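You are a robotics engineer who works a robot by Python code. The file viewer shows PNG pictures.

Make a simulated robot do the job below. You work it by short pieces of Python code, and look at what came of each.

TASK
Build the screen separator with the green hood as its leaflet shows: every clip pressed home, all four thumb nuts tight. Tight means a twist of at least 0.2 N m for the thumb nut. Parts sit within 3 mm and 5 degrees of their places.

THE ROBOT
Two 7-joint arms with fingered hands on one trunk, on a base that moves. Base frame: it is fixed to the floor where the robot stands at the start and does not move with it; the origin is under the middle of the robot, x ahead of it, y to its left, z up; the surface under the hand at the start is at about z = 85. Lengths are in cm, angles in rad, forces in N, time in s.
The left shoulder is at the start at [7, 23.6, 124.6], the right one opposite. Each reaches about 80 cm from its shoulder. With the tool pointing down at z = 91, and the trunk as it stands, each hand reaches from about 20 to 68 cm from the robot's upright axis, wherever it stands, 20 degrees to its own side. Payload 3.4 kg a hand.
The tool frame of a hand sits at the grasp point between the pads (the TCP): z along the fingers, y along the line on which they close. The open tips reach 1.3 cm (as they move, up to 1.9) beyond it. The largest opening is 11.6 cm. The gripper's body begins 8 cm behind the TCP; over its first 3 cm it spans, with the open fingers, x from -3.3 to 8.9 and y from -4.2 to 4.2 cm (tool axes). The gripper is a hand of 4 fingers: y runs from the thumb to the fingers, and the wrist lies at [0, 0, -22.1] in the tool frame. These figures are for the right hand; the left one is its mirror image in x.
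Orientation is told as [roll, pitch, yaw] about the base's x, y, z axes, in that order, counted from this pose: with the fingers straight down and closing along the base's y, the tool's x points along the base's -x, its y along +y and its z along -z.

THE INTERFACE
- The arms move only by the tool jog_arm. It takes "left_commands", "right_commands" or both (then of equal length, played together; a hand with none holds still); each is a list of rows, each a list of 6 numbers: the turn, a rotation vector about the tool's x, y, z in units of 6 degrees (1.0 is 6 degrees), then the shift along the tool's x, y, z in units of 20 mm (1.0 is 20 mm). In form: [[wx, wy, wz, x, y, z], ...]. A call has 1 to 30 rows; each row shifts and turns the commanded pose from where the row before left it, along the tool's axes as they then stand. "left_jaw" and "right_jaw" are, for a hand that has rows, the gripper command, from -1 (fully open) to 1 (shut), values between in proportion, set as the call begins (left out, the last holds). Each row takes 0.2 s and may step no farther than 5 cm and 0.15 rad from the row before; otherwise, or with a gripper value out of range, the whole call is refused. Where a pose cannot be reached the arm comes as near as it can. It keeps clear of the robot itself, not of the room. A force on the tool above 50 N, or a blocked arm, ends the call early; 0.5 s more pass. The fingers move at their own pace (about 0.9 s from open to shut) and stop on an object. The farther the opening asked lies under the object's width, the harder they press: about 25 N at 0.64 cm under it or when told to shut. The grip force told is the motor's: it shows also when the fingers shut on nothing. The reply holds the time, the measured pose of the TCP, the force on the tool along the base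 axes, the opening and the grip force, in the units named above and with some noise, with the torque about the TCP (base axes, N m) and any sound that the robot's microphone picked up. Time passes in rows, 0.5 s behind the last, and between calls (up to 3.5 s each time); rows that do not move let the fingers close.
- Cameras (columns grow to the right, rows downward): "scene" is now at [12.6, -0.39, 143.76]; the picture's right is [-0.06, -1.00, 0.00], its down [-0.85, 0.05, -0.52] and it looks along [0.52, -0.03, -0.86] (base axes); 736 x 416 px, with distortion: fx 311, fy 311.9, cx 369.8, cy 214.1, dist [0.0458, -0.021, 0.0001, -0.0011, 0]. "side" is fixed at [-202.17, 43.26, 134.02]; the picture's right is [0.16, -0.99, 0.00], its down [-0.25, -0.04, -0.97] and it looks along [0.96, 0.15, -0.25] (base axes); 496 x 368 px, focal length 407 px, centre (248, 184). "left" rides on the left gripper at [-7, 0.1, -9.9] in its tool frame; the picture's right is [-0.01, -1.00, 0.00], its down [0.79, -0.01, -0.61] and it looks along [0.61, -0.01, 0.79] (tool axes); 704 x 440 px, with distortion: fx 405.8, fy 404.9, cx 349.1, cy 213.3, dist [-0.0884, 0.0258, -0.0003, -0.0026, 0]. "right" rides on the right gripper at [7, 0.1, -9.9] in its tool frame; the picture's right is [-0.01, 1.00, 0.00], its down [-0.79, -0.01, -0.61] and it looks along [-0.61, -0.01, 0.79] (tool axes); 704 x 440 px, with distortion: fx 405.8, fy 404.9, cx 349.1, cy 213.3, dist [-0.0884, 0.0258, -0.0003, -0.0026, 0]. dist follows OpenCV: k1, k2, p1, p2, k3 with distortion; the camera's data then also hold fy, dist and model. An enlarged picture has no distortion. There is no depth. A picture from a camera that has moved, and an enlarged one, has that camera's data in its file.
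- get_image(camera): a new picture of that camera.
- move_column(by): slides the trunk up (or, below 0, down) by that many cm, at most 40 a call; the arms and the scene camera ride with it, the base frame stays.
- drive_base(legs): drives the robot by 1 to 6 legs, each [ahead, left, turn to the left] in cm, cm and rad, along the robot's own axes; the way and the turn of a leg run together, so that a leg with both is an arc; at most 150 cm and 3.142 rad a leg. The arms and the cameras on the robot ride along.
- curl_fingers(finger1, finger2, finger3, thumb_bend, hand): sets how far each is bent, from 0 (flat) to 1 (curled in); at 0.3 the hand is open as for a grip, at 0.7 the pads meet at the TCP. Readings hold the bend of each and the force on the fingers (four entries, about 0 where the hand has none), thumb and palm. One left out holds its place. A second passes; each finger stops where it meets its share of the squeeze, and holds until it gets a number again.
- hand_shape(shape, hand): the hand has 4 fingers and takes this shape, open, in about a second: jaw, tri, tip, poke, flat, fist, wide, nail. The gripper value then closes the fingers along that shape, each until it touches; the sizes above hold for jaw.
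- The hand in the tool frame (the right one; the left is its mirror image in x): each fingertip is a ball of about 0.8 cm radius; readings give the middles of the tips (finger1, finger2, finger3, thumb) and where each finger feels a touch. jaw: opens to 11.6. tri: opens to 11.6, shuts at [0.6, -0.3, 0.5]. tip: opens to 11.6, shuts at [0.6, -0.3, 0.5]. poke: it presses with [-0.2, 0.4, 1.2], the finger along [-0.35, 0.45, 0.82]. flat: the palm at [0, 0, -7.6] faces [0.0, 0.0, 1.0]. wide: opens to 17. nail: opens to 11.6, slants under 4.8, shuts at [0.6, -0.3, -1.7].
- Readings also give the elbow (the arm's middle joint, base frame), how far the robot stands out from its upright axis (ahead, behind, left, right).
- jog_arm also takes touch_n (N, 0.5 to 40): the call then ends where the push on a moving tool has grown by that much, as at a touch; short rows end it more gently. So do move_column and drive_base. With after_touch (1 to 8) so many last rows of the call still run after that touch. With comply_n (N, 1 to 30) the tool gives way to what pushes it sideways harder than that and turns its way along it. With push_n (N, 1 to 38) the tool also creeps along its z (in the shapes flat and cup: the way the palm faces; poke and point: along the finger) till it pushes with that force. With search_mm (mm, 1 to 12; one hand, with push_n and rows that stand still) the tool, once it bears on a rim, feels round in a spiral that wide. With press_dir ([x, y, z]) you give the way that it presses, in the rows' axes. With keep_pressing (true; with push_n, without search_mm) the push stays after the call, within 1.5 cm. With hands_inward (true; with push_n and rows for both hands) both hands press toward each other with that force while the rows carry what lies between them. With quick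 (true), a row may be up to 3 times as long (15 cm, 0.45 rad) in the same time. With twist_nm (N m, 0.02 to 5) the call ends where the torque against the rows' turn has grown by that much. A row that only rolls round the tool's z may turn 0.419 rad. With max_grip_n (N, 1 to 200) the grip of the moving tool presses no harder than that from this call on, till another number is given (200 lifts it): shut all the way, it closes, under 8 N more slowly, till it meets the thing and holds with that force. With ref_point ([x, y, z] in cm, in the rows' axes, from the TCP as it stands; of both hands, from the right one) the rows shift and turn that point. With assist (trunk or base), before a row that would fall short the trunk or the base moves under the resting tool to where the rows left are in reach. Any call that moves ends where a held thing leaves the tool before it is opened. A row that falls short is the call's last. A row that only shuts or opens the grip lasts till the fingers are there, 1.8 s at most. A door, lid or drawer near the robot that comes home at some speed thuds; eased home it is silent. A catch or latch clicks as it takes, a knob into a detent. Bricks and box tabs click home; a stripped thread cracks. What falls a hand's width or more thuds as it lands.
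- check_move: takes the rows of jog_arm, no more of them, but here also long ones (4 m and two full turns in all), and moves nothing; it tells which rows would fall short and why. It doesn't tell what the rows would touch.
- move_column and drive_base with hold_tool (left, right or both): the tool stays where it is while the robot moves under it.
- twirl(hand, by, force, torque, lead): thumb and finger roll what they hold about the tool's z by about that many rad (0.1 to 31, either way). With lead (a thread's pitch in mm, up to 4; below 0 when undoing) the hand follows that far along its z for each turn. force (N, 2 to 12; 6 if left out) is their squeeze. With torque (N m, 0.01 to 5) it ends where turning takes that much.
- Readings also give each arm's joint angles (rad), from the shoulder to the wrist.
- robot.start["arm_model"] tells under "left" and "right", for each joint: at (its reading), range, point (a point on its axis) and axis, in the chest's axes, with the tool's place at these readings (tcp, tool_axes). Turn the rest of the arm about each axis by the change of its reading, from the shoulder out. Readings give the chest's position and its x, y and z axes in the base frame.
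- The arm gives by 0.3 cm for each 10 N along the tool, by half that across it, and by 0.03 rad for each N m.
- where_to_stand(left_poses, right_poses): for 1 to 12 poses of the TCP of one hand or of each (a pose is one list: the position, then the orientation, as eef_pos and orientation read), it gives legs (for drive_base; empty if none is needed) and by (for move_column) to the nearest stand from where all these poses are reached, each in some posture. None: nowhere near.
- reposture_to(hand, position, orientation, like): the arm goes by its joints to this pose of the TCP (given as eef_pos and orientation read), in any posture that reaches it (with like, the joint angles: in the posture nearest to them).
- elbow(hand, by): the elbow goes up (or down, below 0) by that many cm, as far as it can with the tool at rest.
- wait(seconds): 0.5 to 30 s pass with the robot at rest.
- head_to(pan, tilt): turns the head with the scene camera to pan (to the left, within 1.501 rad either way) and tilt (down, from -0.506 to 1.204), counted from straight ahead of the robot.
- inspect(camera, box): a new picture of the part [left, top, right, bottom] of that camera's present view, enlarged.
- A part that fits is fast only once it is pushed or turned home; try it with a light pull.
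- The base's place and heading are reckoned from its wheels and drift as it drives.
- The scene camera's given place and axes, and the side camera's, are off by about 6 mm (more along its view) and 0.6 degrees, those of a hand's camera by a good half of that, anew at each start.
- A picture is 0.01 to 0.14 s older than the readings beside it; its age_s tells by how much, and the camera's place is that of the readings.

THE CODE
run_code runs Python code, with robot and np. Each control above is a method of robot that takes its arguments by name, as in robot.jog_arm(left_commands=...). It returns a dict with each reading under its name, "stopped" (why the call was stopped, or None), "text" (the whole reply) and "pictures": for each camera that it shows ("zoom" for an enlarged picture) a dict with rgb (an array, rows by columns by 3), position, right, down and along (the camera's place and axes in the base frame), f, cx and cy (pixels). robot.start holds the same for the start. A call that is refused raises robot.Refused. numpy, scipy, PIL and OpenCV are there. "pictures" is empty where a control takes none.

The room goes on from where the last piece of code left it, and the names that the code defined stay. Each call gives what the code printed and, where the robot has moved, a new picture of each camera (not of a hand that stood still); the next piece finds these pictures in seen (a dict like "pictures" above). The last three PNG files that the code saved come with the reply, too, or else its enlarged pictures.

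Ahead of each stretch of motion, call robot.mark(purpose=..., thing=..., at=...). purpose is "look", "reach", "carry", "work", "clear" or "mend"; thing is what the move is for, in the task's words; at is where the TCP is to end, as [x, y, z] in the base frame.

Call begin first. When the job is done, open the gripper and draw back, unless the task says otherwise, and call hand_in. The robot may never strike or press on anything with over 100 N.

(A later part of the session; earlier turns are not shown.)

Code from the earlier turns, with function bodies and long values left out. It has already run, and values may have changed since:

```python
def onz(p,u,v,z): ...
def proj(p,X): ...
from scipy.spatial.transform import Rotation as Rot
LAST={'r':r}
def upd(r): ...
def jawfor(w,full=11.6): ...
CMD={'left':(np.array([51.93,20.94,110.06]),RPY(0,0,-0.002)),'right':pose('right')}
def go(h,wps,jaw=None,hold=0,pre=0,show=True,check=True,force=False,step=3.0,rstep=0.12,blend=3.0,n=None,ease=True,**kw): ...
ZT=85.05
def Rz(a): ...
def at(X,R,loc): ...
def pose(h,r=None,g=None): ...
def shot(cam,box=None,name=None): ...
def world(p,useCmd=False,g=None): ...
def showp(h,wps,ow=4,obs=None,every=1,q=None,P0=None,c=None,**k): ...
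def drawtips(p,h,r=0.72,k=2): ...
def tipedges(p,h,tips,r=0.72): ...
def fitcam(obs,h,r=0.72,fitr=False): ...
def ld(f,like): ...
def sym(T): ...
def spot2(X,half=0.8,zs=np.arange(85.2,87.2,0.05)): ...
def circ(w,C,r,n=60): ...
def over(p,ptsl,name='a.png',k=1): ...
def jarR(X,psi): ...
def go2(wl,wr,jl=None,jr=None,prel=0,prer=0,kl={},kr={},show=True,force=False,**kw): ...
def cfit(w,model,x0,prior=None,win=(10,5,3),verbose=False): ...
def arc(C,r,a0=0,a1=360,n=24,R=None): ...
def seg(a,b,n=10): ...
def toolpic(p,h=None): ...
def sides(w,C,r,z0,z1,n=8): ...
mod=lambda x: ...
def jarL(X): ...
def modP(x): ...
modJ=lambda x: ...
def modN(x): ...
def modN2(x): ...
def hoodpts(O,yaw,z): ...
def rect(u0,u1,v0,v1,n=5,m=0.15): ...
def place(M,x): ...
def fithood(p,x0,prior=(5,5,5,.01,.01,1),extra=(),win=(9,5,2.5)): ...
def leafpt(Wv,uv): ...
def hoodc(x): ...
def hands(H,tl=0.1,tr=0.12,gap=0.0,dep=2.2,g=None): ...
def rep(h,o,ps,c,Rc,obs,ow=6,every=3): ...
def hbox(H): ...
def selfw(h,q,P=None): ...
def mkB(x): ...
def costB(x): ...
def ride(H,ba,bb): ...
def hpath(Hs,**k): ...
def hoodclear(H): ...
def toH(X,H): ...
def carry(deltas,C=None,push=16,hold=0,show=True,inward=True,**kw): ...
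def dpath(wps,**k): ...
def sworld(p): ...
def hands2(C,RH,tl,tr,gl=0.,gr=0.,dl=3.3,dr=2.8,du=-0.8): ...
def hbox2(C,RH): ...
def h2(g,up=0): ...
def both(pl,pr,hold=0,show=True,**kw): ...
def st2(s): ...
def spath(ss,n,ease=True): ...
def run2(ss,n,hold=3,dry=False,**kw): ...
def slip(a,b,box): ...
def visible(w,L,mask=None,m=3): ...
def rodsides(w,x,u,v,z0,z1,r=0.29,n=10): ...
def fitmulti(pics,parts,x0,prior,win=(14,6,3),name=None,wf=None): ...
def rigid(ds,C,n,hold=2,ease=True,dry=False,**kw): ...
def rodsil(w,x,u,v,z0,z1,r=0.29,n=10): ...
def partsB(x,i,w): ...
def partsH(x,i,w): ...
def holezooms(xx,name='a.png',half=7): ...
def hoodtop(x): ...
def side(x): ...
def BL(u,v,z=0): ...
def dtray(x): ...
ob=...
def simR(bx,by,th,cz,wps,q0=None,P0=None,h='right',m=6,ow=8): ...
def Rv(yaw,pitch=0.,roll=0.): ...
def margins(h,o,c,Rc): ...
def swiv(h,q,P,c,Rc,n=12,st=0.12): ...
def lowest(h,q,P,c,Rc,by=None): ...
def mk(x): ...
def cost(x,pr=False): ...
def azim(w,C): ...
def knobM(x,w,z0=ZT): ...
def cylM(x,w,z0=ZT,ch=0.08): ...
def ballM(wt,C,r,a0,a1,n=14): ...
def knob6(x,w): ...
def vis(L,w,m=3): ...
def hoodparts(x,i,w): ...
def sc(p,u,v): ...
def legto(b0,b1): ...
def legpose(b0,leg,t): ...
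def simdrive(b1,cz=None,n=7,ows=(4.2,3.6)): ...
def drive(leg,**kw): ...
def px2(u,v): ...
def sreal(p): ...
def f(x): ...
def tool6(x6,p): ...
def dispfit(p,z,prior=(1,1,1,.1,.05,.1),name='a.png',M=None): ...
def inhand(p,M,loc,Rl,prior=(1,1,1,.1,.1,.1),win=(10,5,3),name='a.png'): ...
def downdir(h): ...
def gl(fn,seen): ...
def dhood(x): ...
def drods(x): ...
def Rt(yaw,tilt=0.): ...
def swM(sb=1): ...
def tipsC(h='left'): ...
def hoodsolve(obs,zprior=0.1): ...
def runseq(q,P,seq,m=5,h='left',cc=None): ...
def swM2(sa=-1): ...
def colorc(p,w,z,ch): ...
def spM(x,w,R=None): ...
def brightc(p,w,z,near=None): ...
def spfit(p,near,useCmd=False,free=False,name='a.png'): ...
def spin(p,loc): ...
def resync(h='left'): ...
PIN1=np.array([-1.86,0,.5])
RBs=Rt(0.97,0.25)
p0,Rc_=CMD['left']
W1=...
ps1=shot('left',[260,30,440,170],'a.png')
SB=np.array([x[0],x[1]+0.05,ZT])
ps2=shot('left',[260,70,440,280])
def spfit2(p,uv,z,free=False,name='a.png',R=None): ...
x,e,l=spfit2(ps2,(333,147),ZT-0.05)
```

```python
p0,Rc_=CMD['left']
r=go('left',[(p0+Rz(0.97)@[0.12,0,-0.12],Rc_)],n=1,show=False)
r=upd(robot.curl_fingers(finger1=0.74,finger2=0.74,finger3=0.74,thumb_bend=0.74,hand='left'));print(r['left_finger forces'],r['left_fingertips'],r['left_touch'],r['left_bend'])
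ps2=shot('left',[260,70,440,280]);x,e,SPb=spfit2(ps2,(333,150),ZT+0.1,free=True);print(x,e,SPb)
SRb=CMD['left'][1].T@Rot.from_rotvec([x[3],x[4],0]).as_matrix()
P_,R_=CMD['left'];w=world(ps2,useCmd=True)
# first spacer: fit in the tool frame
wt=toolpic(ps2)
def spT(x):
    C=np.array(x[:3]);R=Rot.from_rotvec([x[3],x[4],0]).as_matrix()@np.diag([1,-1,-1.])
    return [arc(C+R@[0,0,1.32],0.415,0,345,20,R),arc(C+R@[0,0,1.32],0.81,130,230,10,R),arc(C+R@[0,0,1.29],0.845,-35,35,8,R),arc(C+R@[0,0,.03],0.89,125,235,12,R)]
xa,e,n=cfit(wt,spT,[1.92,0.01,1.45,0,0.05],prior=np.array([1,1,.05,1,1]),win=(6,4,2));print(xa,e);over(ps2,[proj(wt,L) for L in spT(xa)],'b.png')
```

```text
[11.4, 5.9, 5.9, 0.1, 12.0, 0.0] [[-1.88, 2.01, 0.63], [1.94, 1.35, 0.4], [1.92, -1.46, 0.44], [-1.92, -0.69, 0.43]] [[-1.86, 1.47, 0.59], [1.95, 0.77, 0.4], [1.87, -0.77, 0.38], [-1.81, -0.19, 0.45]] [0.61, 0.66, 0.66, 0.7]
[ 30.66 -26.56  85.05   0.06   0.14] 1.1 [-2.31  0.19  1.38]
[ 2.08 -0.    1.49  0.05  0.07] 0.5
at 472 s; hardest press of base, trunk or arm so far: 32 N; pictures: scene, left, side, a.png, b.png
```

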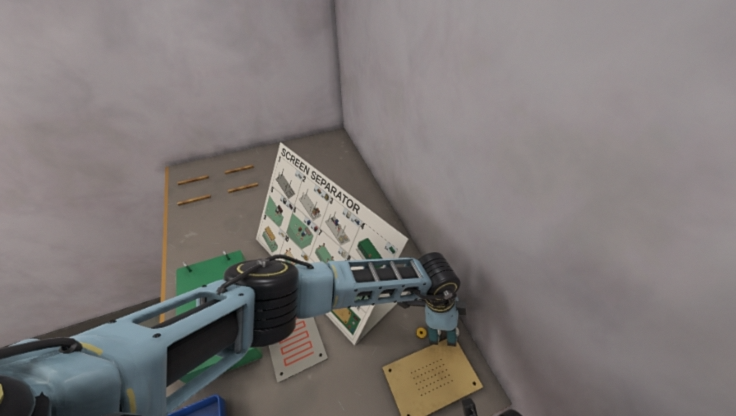

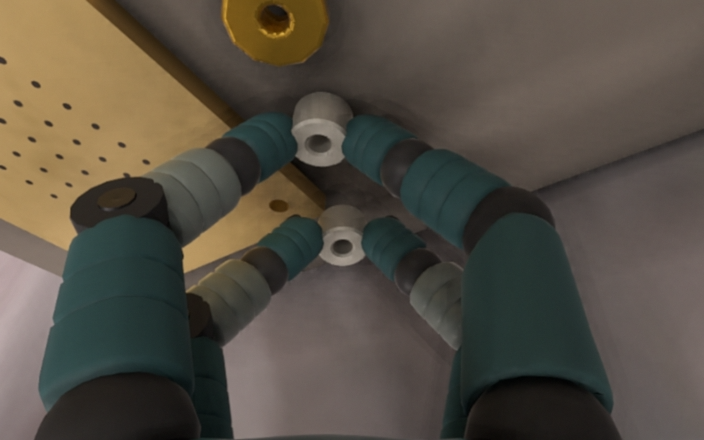

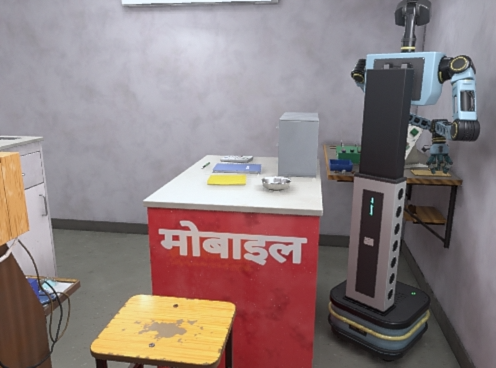

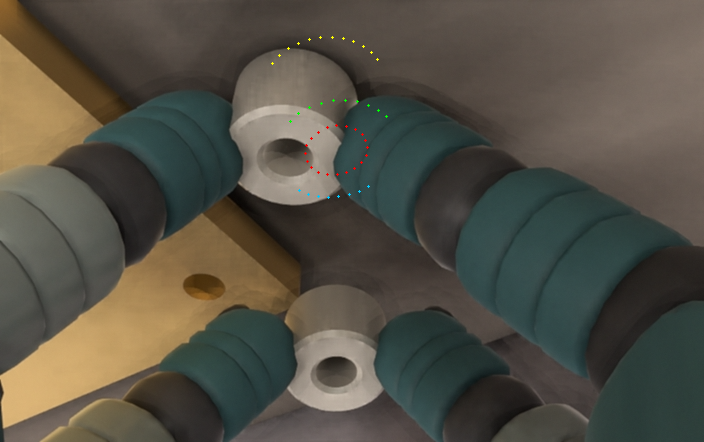

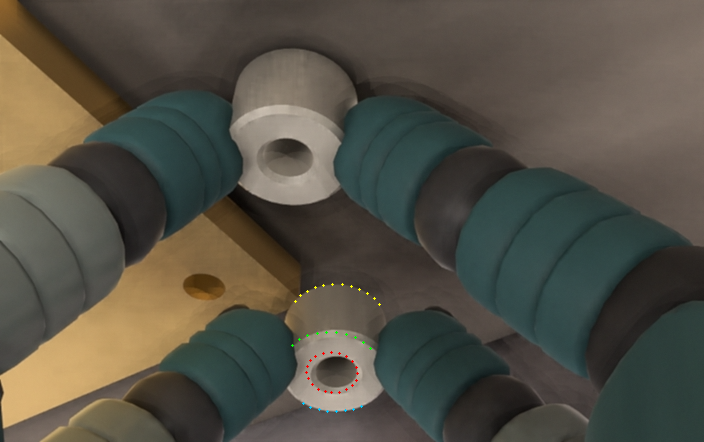

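```python
x,e,SPb=spfit2(ps2,(286,160),ZT+0.1,free=True);print(x,e,SPb)
SRb=CMD['left'][1].T@Rot.from_rotvec([x[3],x[4],0]).as_matrix()
FL=np.array([64.1,23.35,92.0])
def upright(Rh,Rl):
    """hand orientation nearest Rh that makes the part's axis vertical"""
    a=Rh@Rl[:,2];ax=np.cross(a,[0,0,1.]);return Rot.from_rotvec(ax/max(np.linalg.norm(ax),1e-9)*np.arcsin(np.linalg.norm(ax))).as_matrix()@Rh
RFb=upright(Rt(1.2,0.25),SRb);print(RFb[:,2])
p0,Rc_=CMD['left']
Wc=[(p0+[-0.7,0.7,3.4],Rc_),(np.array([25.5,-19,92.5]),Rc_),(np.array([27,-7,95.5]),Rc_),(np.array([42,6,100.]),Rt(1.1,0.25)),(np.array([58,19,101.]),RFb),at(FL+[0,0,3.7+1.4],RFb,SPb)]
q=showp('left',Wc,ow=2.0,every=2,obs={k:ob[k] for k in('leaf','rods','hood','wall')},blend=2,step=3.8)
```

```text
[ 30.21 -26.5   84.99  -0.02  -0.03] 0.25 [-2.13  0.59  1.48]
[-0.13 -0.22 -0.97]
0 [ 29.3 -27.8  88.9] [ 0.87  0.05 -1.48  1.05 -2.09  1.06  1.05] el [ 34.   5. 121.] self 9.7 leaf:2.3wri rods:23.5elb hood:23.5elb wall:1.5knu
2 [ 26.8 -22.2  91.7] [ 0.85  0.29 -1.52  1.5  -2.18  1.14  1.28] el [ 37.  11. 121.] self 12.3 leaf:2.9cam rods:20.7elb hood:22.2elb wall:7.1knu
4 [ 26.  -15.2  93.5] [ 0.82  0.53 -1.54  1.85 -2.24  1.17  1.39] el [ 39.  17. 121.] self 13.0 leaf:4.8knu rods:20.4elb hood:20.9cam wall:14.1knu
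6 [27.  -8.  95.2] [ 0.8   0.8  -1.55  2.11 -2.26  1.16  1.39] el [ 41.  24. 124.] self 11.3 leaf:6.3knu rods:20.9cam hood:16.0cam wall:21.2knu
8 [31.7 -2.9 96.9] [ 0.82  1.06 -1.52  2.2  -2.16  1.08  1.27] el [ 41.  30. 128.] self 13.0 leaf:7.6tip rods:15.3cam hood:12.8cam wall:26.5knu
10 [37.3  1.9 98.6] [ 0.86  1.29 -1.48  2.21 -1.98  1.    1.07] el [ 39.  35. 132.] self 16.3 leaf:10.3tip rods:11.1cam hood:9.1tip wall:31.5knu
12 [ 42.8   6.6 100. ] [ 0.88  1.46 -1.45  2.13 -1.77  0.96  0.83] el [ 38.  38. 135.] self 21.3 leaf:13.0tip rods:7.7tip hood:6.9tip wall:36.4knu
14 [ 48.6  11.3 100.4] [ 0.9   1.53 -1.42  1.95 -1.56  0.97  0.56] el [ 37.  39. 136.] self 26.1 leaf:15.0tip rods:2.9tip hood:6.7tip wall:41.2knu
16 [ 54.4  16.1 100.8] [ 0.92  1.52 -1.4   1.7  -1.39  1.04  0.31] el [ 37.  39. 136.] self 27.3 leaf:17.0tip rods:5.1tip hood:7.0tip wall:46.0knu
18 [ 60.5  20.  100.2] [ 0.94  1.41 -1.38  1.35 -1.29  1.14  0.08] el [ 38.  37. 135.] self 26.7 leaf:17.8tip rods:3.3tip hood:6.4tip wall:50.1knu
20 [64.1 21.5 99. ] [ 0.96  1.28 -1.37  1.06 -1.26  1.2  -0.08] el [ 40.  34. 133.] self 25.7 leaf:17.2tip rods:1.5tip hood:5.3tip wall:51.4upp
at 472 s; hardest press of base, trunk or arm so far: 32 N; pictures: a.png
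```

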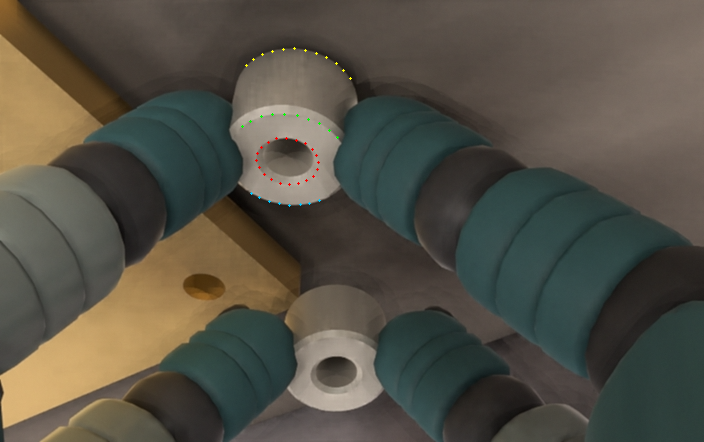

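```python
robot.mark(purpose='carry',thing='white spacer',at=[float(v) for v in at(FL,RFb,SPb)[0]])
r=go('left',Wc,blend=2,step=3.8,hold=3)
ps3=shot('left',[255,15,400,180],'a.png')
```

```text
t 477.5 stopped: None | base [-1.53, 4.2, -0.649] chest z 138.17
  left pos [64.39, 20.7, 98.91] ori [0.043, 0.246, 1.188] F [-0.4, -0.8, -0.6] M [0.04, -0.02, 0.0] open 1.19 grip 16.8
    q [0.979, 1.297, -1.401, 1.093, -1.253, 1.187, -0.07] elbow [40.8, 34.18, 133.01] ff [11.2, 5.7, 5.7, 0.0, 11.2, 0.1]
  >> left_mean force: [0.18, 0.12, 0.09]
  >> left_touch: [[-1.93, 1.5, 0.65], [1.92, 0.87, 0.35], [1.94, -0.77, 0.44], [-1.79, -0.14, 0.55]]
  >> right_mean force: [0.07, -0.06, -0.12]
  >> left joints allow a turn about the tool's z of: [2.793, -2.967]
  >> hardest press of base, trunk or arm so far: 32 N
  >> stops so far: 4
    cmd [64.11 21.52 99.04] meas-cmd [ 0.1   0.01 -0.13] [ 0.16 -0.03 -0.29]
at 477 s; hardest press of base, trunk or arm so far: 32 N; pictures: scene, left, side, a.png
```

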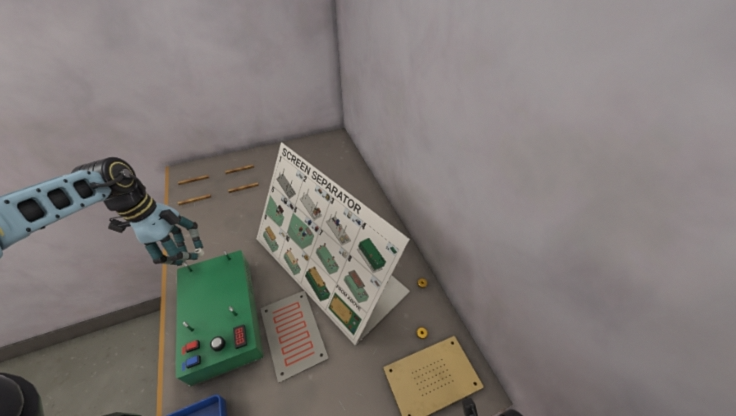

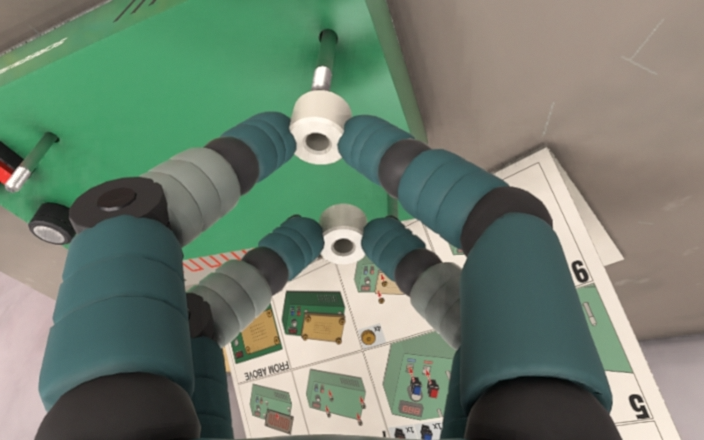

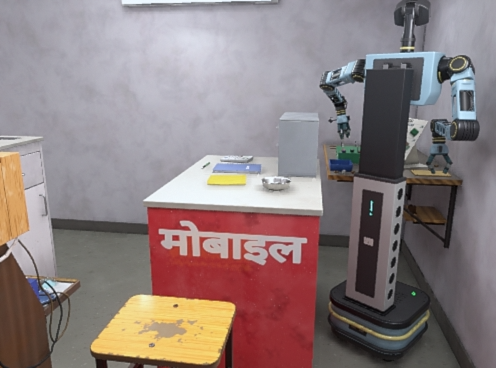

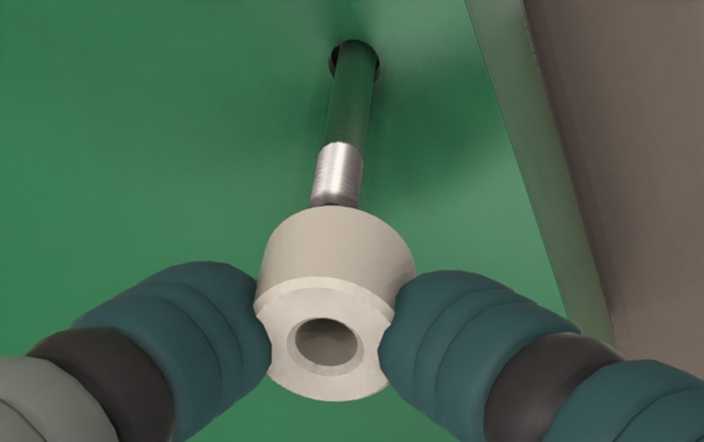

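```python
pz1=shot('left',[0,120,80,200],'b.png')
x,e,SPb=spfit2(ps3,(326,347),97.1,free=True);print(x,e,SPb);xsb=x
w=world(ps3,useCmd=True);print([onz(w,354.5,63,z) for z in(92.0,92.1,92.2)])
```

```text
[64.08 23.37 97.04 -0.   -0.03] 0.27 [-2.16  0.62  1.54]
[array([63.79, 23.3 , 92.  ]), array([63.82, 23.35, 92.1 ]), array([63.85, 23.39, 92.2 ])]
at 477 s; hardest press of base, trunk or arm so far: 32 N; pictures: b.png, a.png
```

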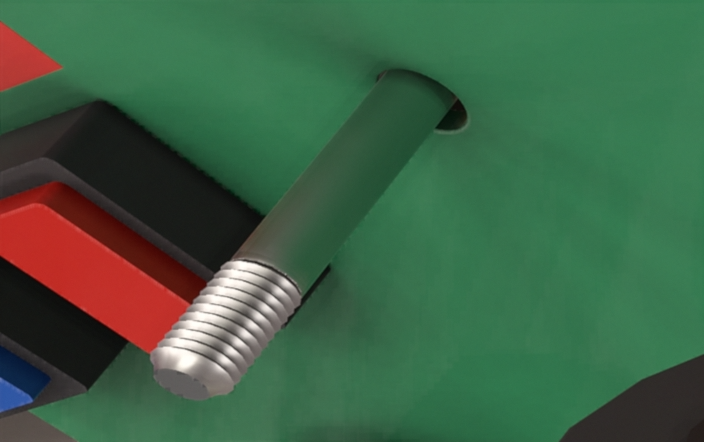

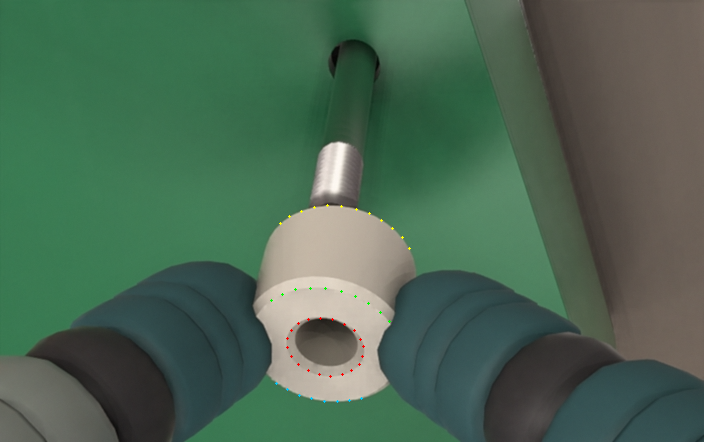

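```python
xh,res=hoodsolve([(ps3,(15.4,4.4,0),(354.5,63)),(pz1,(0,4.4,0),(421,101)),(pz1,(0,4.4,3.72),(182,385))],zprior=0.3);print(xh,res)
T=onz(w,354.5,63,xh[2]);print(T)
SRb=CMD['left'][1].T@Rot.from_rotvec([xsb[3],xsb[4],0]).as_matrix();RFb=upright(CMD['left'][1],Rot.from_rotvec(CMD['left'][1].T@[-xsb[3]*.4,-xsb[4]*.4,0]).as_matrix()@SRb)
r=go('left',[at(T+[0,0,4.15],RFb,SPb)],n=3,show=False)
r=go('left',[at(T+[0,0,3.1],RFb,SPb),at(T+[0,0,0.1],RFb,SPb)],n=12,ease=False,blend=0.01,touch_n=3)
p_,R_=pose('left');print('bottom',p_+R_@SPb)
ps4=shot('left',[255,70,420,280],'a.png')
```

```text
[48.4  19.09 92.2  -0.01] [ 0.02  0.   -0.04 -0.05  0.03  0.05]
[63.85 23.39 92.2 ]
t 479.6 stopped: stopped in row 4 (left hand): the force on the tool changed by as much as was asked; the commanded pose now lies on the row's line, as far along as the tool got | base [-1.53, 4.2, -0.649] chest z 138.17
  left pos [64.16, 20.71, 97.92] ori [0.061, 0.255, 1.195] F [-0.1, 0.4, 0.9] M [0.03, -0.01, -0.05] open 1.19 grip 17.1
    q [0.963, 1.267, -1.401, 1.049, -1.239, 1.194, -0.089] elbow [41.04, 33.74, 132.47] ff [11.5, 5.7, 5.8, 0.0, 11.4, 0.0]
  >> left_touch: [[-1.88, 1.63, 0.59], [1.95, 0.78, 0.42], [1.82, -0.82, 0.39], [-1.81, -0.04, 0.44]]
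  >> left joints allow a turn about the tool's z of: [2.793, -3.142]
  >> hardest press of base, trunk or arm so far: 32 N
  >> stops so far: 4
  >> stopped in row 4 (left hand): the force on the tool changed by as much as was asked; the commanded pose now lies on the row's line, as far along as the tool got
bottom [63.92 23.39 95.92]
at 480 s; hardest press of base, trunk or arm so far: 32 N; pictures: scene, left, side, a.png
```

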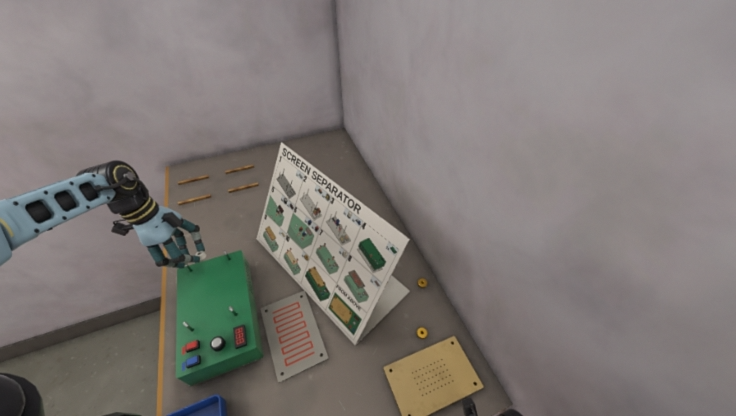

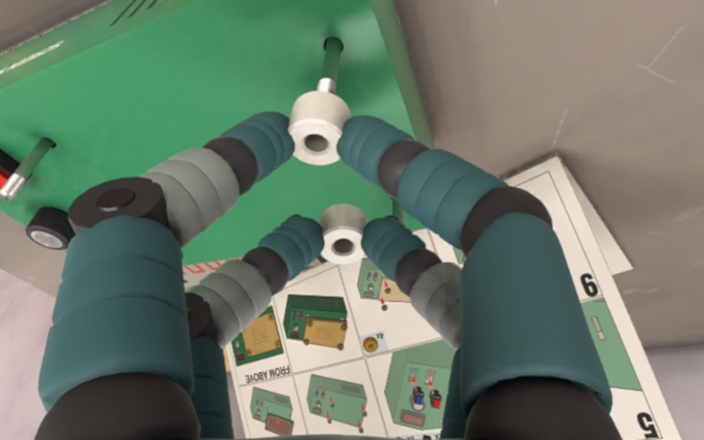

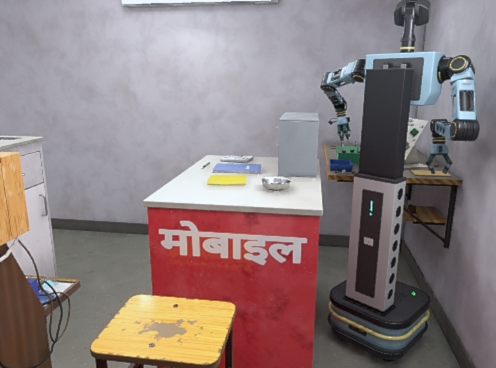

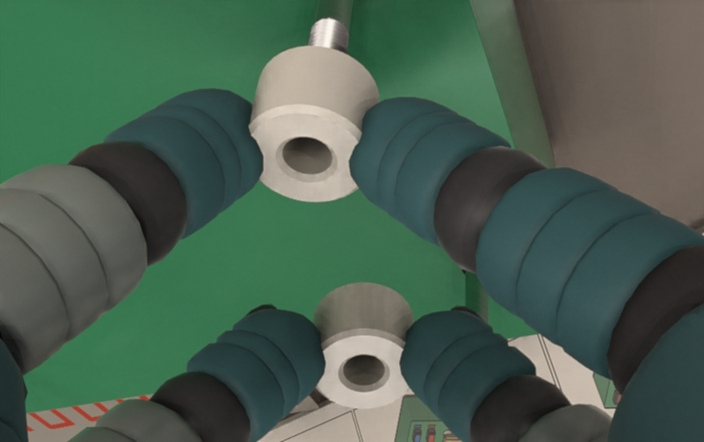

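```python
ps3=shot('left',[255,15,400,180],'b.png');pz1=shot('left',[0,125,80,205],'c.png')
x,e,SPb2=spfit2(ps3,(318,350),(CMD['left'][0]+CMD['left'][1]@SPb)[2],free=True);print(x,e,SPb2)
```

```text
[63.84 23.44 95.88  0.01 -0.02] 0.2 [-2.17  0.65  1.5 ]
at 480 s; hardest press of base, trunk or arm so far: 32 N; pictures: b.png, c.png, a.png
```

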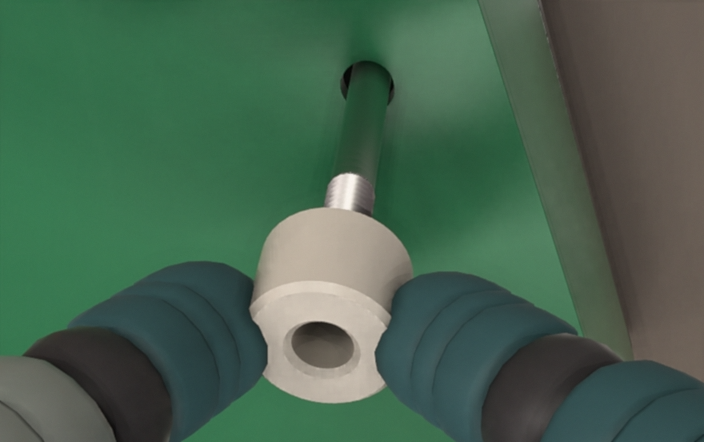

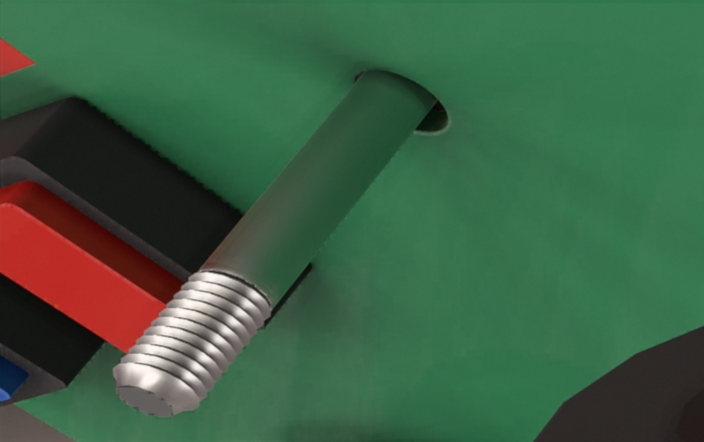

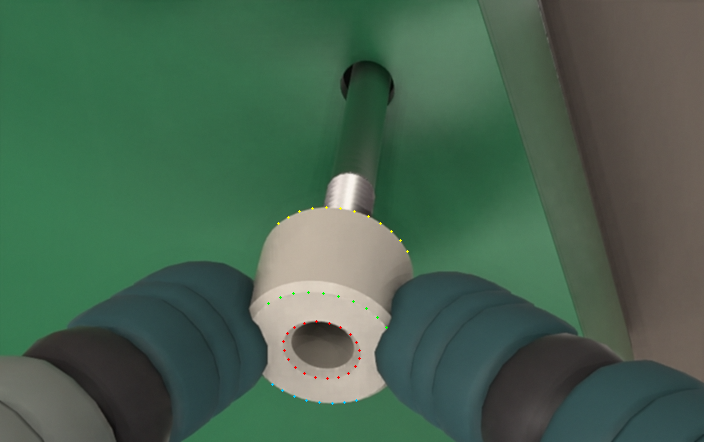

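```python
w=world(ps3,useCmd=True)
xh,res=hoodsolve([(ps3,(15.4,4.4,0),(367.5,85)),(pz1,(0,4.4,0),(401,102)),(pz1,(0,4.4,3.72),(147,402))],zprior=0.3);print(xh,res)
for z in(92.05,92.15,92.25): print(z,'hole',onz(w,367.5,85,z),'rod at hole',onz(w,369.5,88,z),[onz(w,350.5,193,z+h)[:2] for h in(2.3,2.4,2.5)])
w1=world(pz1,useCmd=True);print([onz(w1,236,293,xh[2]+h)[:2] for h in(2.3,2.4,2.5)],onz(w1,147,402,xh[2]+3.72))
```

```text
[48.4  19.25 91.92 -0.01] [ 0.02 -0.   -0.04 -0.05  0.03  0.05]
92.05 hole [63.9  23.56 92.05] rod at hole [63.91 23.51 92.05] [array([63.84, 23.43]), array([63.88, 23.49]), array([63.92, 23.55])]
92.15 hole [63.93 23.61 92.15] rod at hole [63.94 23.56 92.15] [array([63.88, 23.49]), array([63.92, 23.55]), array([63.96, 23.61])]
92.25 hole [63.96 23.66 92.25] rod at hole [63.97 23.61 92.25] [array([63.92, 23.55]), array([63.96, 23.61]), array([63.99, 23.67])]
[array([48.1 , 23.57]), array([48.28, 23.62]), array([48.45, 23.68])] [48.47 23.69 95.64]
at 480 s; hardest press of base, trunk or arm so far: 32 N; pictures: none, as the robot has not moved
```

```python
p0,Rc_=CMD['left']
r=go('left',[(p0+[0.09,0.10,0],Rc_)],n=4,ease=False,hold=2,push_n=2,press_dir=downdir('left'),show=False)
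p_,R_=pose('left');zb=(p_+R_@SPb);print('bottom',zb,r['left_force'])
if zb[2]<95.6:
    p0,Rc_=CMD['left'];dz=92.15-zb[2]
    r=go('left',[(p0+[0,0,dz],Rc_)],n=max(2,int(-dz/0.35)),ease=False,touch_n=4)
    p_,R_=pose('left');print('bottom',p_+R_@SPb)
ps4=shot('left',[255,70,420,280],'a.png')
```

```text
bottom [64.   23.38 95.9 ] [-0.1, -0.6, 0.7]
at 481 s; hardest press of base, trunk or arm so far: 32 N; pictures: scene, side, a.png
```

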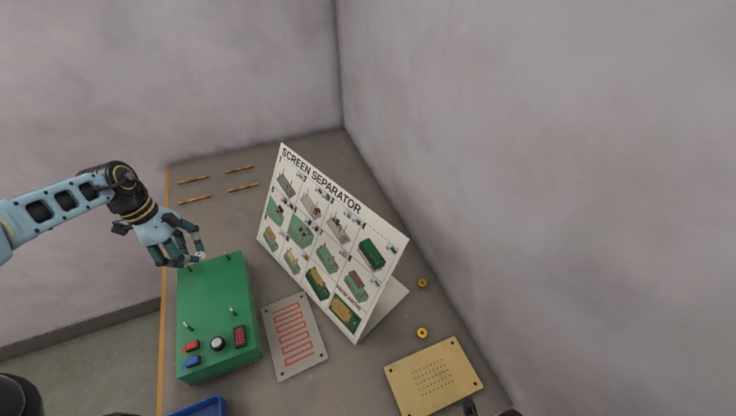

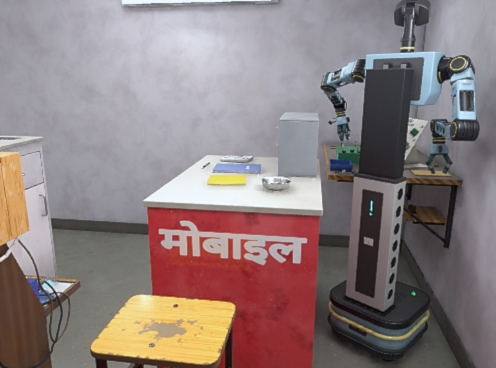

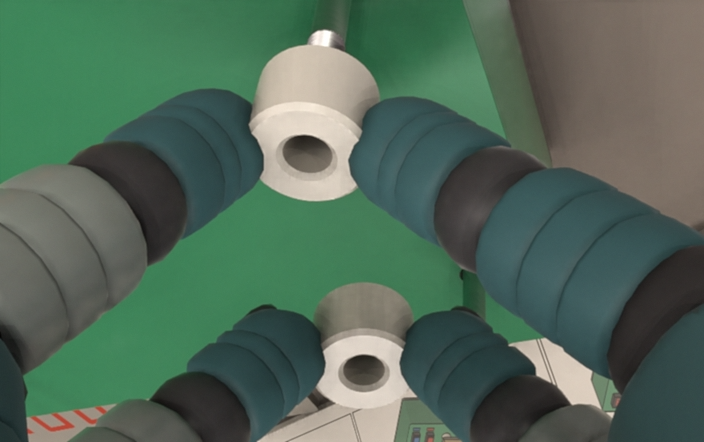

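```python
p0,Rc_=CMD['left']
r=go('left',[(p0+[0,0,-0.9],Rc_),(p0+[0,0,-3.6],Rc_)],n=12,ease=False,blend=0.01,touch_n=4)
p_,R_=pose('left');print('bottom',p_+R_@SPb)
ps4=shot('left',[255,70,420,280],'a.png')
```

```text
t 483.9 stopped: None | base [-1.53, 4.2, -0.649] chest z 138.17
  left pos [64.37, 20.68, 94.22] ori [0.061, 0.255, 1.195] F [-0.3, 0.2, 0.2] M [0.01, 0.02, 0.01] open 1.19 grip 17.3
    q [0.904, 1.166, -1.401, 0.895, -1.203, 1.15, -0.175] elbow [41.46, 31.56, 130.27] ff [11.5, 5.7, 5.6, 0.0, 11.2, 0.0]
  >> left_touch: [[-1.91, 1.58, 0.55], [1.94, 0.78, 0.35], [1.88, -0.78, 0.39], [-1.89, -0.06, 0.56]]
  >> left joints allow a turn about the tool's z of: [2.793, -3.142]
  >> hardest press of base, trunk or arm so far: 32 N
  >> stops so far: 4
    cmd [64.06 21.59 94.22] meas-cmd [ 0.14 -0.08  0.  ] [-0.04 -0.09 -0.13]
bottom [64.13 23.36 92.22]
at 484 s; hardest press of base, trunk or arm so far: 32 N; pictures: scene, left, side, a.png
```

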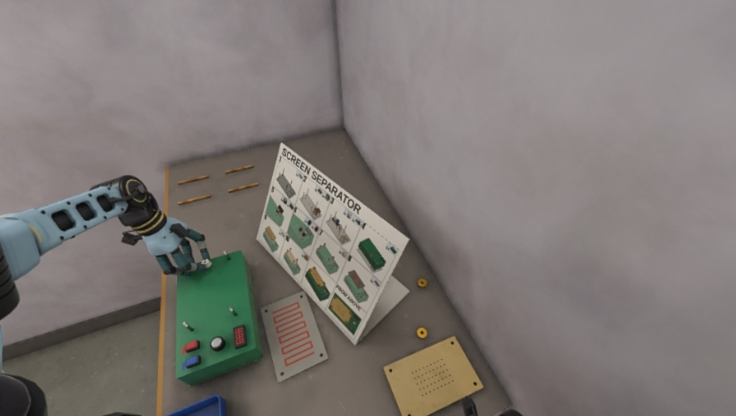

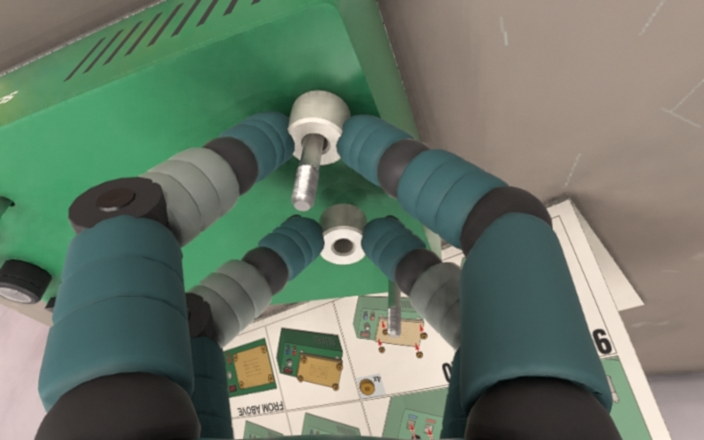

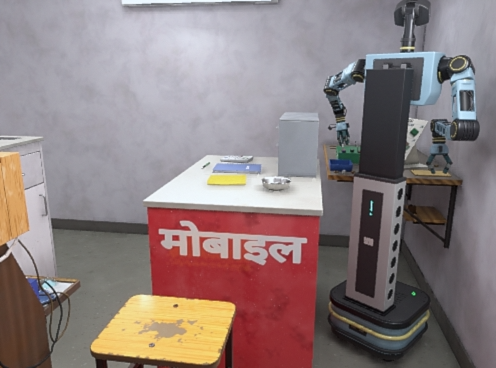

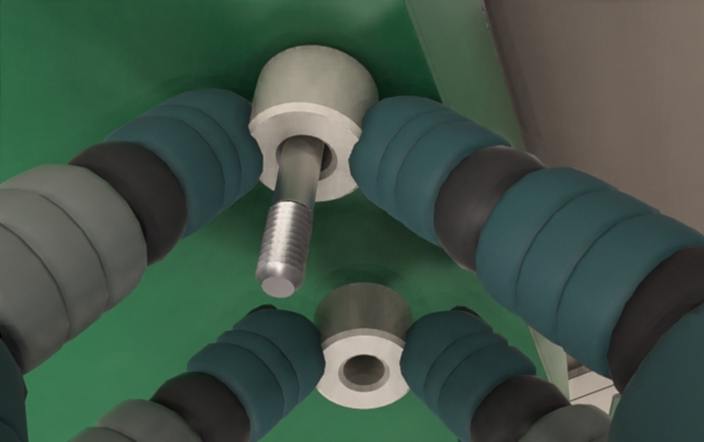

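```python
robot.mark(purpose='clear',thing='white spacer',at=[float(v) for v in CMD['left'][0]+[0,0,5]])
r=upd(robot.curl_fingers(finger1=0.54,thumb_bend=0.58,hand='left'));print(r['left_finger forces'],r['left_fingertips'])
assert r['left_finger forces'][0]<0.6 and r['left_finger forces'][4]<0.6 and r['left_finger forces'][1]>2
FR=np.array([63.85,14.6,92.1]);RA2=Rt(1.2,-0.05);SPl=np.array([1.98,0,1.46]);p0,Rc_=CMD['left']
robot.mark(purpose='carry',thing='white spacer',at=[float(v) for v in at(FR,RA2,SPl)[0]])
r=go('left',[(p0+[0,0,5.0],Rc_),at(FR+[0,0,3.72+1.3],RA2,SPl)],blend=0.9,step=2.2,hold=3)
ps3=shot('left',[285,135,400,275],'a.png')
```

```text
[0.0, 5.7, 5.7, 0.1, 0.0, 0.1] [[-1.88, 3.02, 0.65], [1.94, 1.35, 0.4], [1.92, -1.46, 0.44], [-1.84, -2.48, 0.53]]
t 486.9 stopped: None | base [-1.53, 4.2, -0.649] chest z 138.17
  left pos [64.73, 15.65, 98.85] ori [0.0, -0.05, 1.184] F [0.7, 0.4, -1.5] M [0.01, 0.0, 0.01] open 4.05 grip 6.3
    q [1.075, 1.213, -1.459, 1.321, -1.705, 1.206, 0.396] elbow [41.94, 32.09, 132.89] ff [0.0, 5.7, 5.7, 0.0, 0.0, 0.1]
  >> left_mean force: [0.18, -0.06, -0.24]
  >> left_touch: [-, [1.93, 0.82, 0.41], [1.93, -0.84, 0.4], -]
  >> right_mean force: [-0.12, 0.33, 0.11]
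  >> left joints allow a turn about the tool's z of: [3.316, -2.618]
  >> hardest press of base, trunk or arm so far: 32 N
  >> stops so far: 4
    cmd [64.54 16.38 98.68] meas-cmd [0.1  0.11 0.17] [ 0.   -0.    0.09]
at 487 s; hardest press of base, trunk or arm so far: 32 N; pictures: scene, left, side, a.png
```

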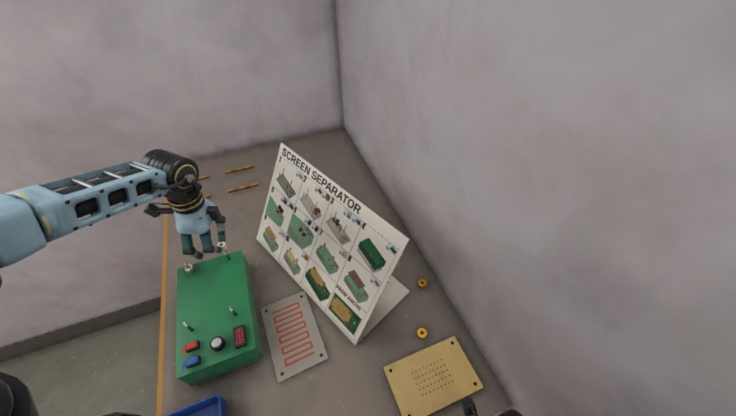

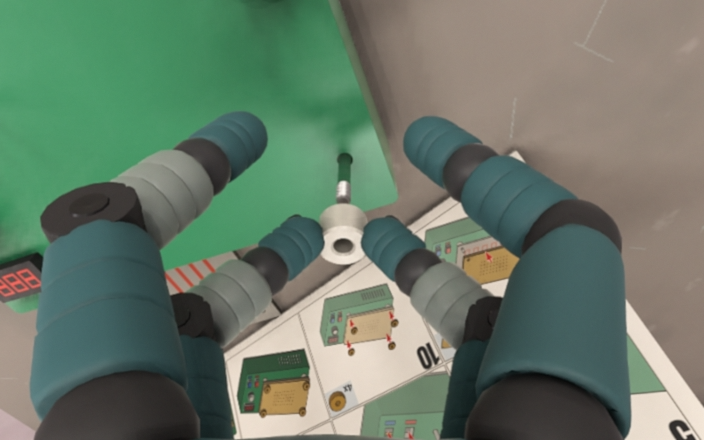

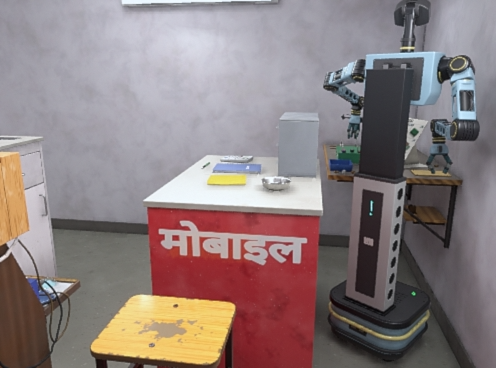

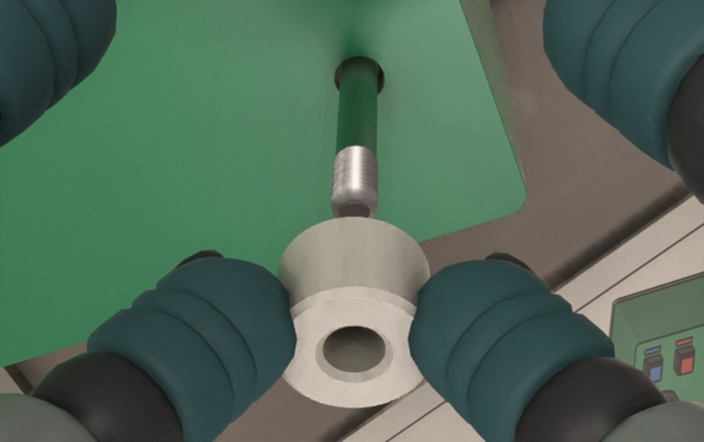

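```python
w=world(ps3,useCmd=True);x,e,SPl=spfit2(ps3,(354,351),(CMD['left'][0]+CMD['left'][1]@SPl)[2],free=True);print(x,e,SPl)
for z in(91.85,91.95,92.05): print(z,onz(w,359.5,77,z),onz(w,354,215,z+3.72))
T=(onz(w,359.5,77,91.97)+onz(w,354,215,91.97+3.72))/2;T[2]=91.97;print(T)
def feed(T,Rh,loc,h='left',depth=0.1,touch=3,top=4.1):
    go(h,[at(T+[0,0,top],Rh,loc)],n=3,show=False)
    r=go(h,[at(T+[0,0,3.1],Rh,loc),at(T+[0,0,depth],Rh,loc)],n=12,ease=False,blend=0.01,touch_n=touch)
    p_,R_=pose(h);print('bottom',p_+R_@loc);return p_+R_@loc
zb=feed(T,RA2,SPl)
ps4=shot('left',[285,135,400,275],'a.png')
```

```text
[63.83 14.55 97.08 -0.03  0.03] 0.62 [2.04 0.   1.5 ]
91.85 [63.81 14.53 91.85] [63.78 14.49 95.57]
91.95 [63.83 14.58 91.95] [63.81 14.55 95.67]
92.05 [63.85 14.62 92.05] [63.83 14.61 95.77]
[63.82 14.57 91.97]
t 489.1 stopped: stopped in row 3 (left hand): the force on the tool changed by as much as was asked; the commanded pose now lies on the row's line, as far along as the tool got | base [-1.53, 4.2, -0.649] chest z 138.17
  left pos [64.72, 15.67, 97.64] ori [-0.001, -0.049, 1.181] F [0.0, 0.2, 1.1] M [0.02, 0.01, 0.03] open 4.05 grip 6.2
    q [1.052, 1.192, -1.463, 1.293, -1.705, 1.178, 0.391] elbow [42.26, 31.68, 132.1] ff [0.0, 6.6, 6.4, 0.0, 0.1, 0.0]
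  >> left_touch: [-, [1.92, 0.82, 0.41], [2.04, -0.8, 0.34], -]
  >> left joints allow a turn about the tool's z of: [3.316, -2.618]
  >> hardest press of base, trunk or arm so far: 32 N
  >> stops so far: 4
  >> stopped in row 3 (left hand): the force on the tool changed by as much as was asked; the commanded pose now lies on the row's line, as far along as the tool got
bottom [63.92 14.68 96.05]
at 489 s; hardest press of base, trunk or arm so far: 32 N; pictures: scene, left, side, a.png
```

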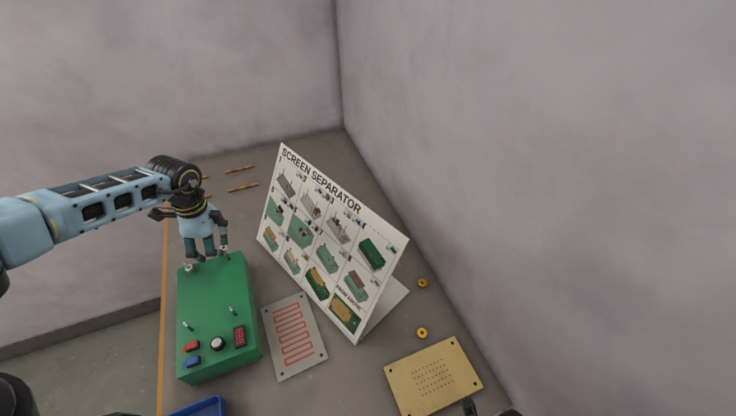

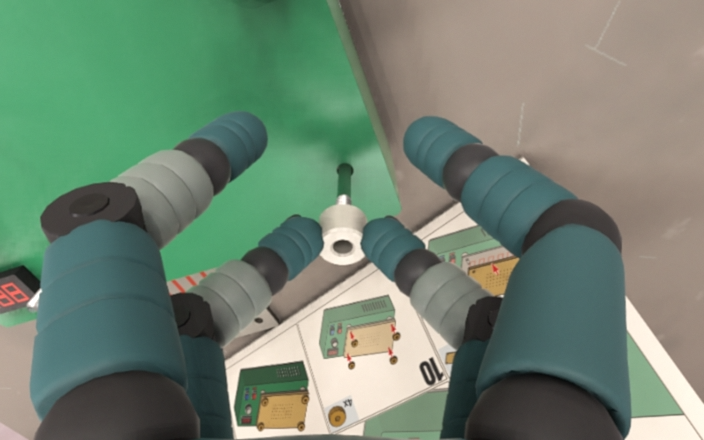

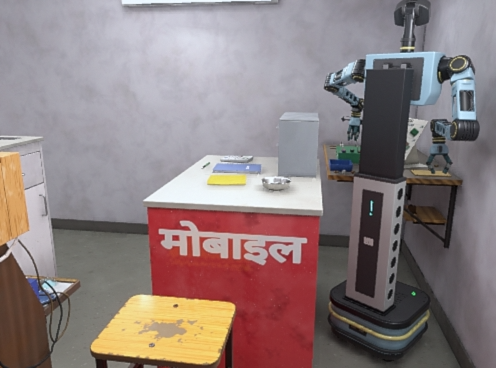

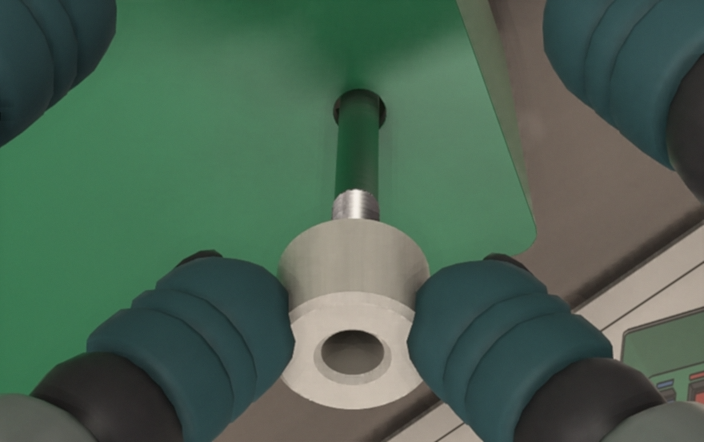

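```python
w=world(ps4,useCmd=True);x,e,SPl=spfit2(ps4,(352,355),(CMD['left'][0]+CMD['left'][1]@SPl)[2],free=True);print(x,e,SPl)
zt=x[2]
print('hole',onz(w,359.5,110,zt-3.72),'thread start',onz(w,356.5,207,zt-1.22))
```

```text
[63.86 14.62 95.85  0.   -0.01] 0.93 [ 2.04 -0.01  1.5 ]
hole [63.94 14.84 92.13] thread start [63.94 14.83 94.63]
at 489 s; hardest press of base, trunk or arm so far: 32 N; pictures: a.png
```

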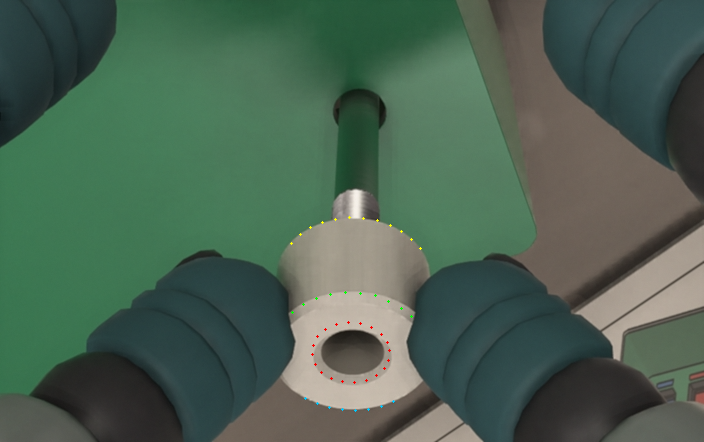

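```python
p0,Rc_=CMD['left']
r=go('left',[(p0+[0.07,0.19,0],Rc_)],n=4,ease=False,hold=2,push_n=2,press_dir=downdir('left'),show=False);print(r['left_force'])
p0,Rc_=CMD['left']
r=go('left',[(p0+[0,0,-0.9],Rc_),(p0+[0,0,-3.55],Rc_)],n=12,ease=False,blend=0.01,touch_n=3.5)
p_,R_=pose('left');print('bottom',p_+R_@SPl)
ps4=shot('left',[285,135,400,275],'a.png')
```

```text
[0.2, 0.2, -0.4]
t 493.2 stopped: None | base [-1.53, 4.2, -0.649] chest z 138.17
  left pos [64.81, 15.68, 93.83] ori [-0.001, -0.049, 1.181] F [-0.2, 1.9, 1.6] M [-0.03, 0.0, -0.02] open 4.05 grip 6.8
    q [0.991, 1.121, -1.473, 1.183, -1.7, 1.1, 0.358] elbow [42.04, 30.26, 130.4] ff [0.0, 6.7, 6.2, 0.0, 0.0, 0.0]
  >> left_touch: [-, [1.96, 0.75, 0.47], [1.89, -0.77, 0.38], -]
  >> left joints allow a turn about the tool's z of: [3.316, -2.618]
  >> hardest press of base, trunk or arm so far: 32 N
  >> stops so far: 4
    cmd [64.6  16.65 93.83] meas-cmd [ 0.12 -0.14  0.  ] [-0.11 -0.05 -0.13]
bottom [64.02 14.69 92.23]
at 493 s; hardest press of base, trunk or arm so far: 32 N; pictures: scene, left, side, a.png
```

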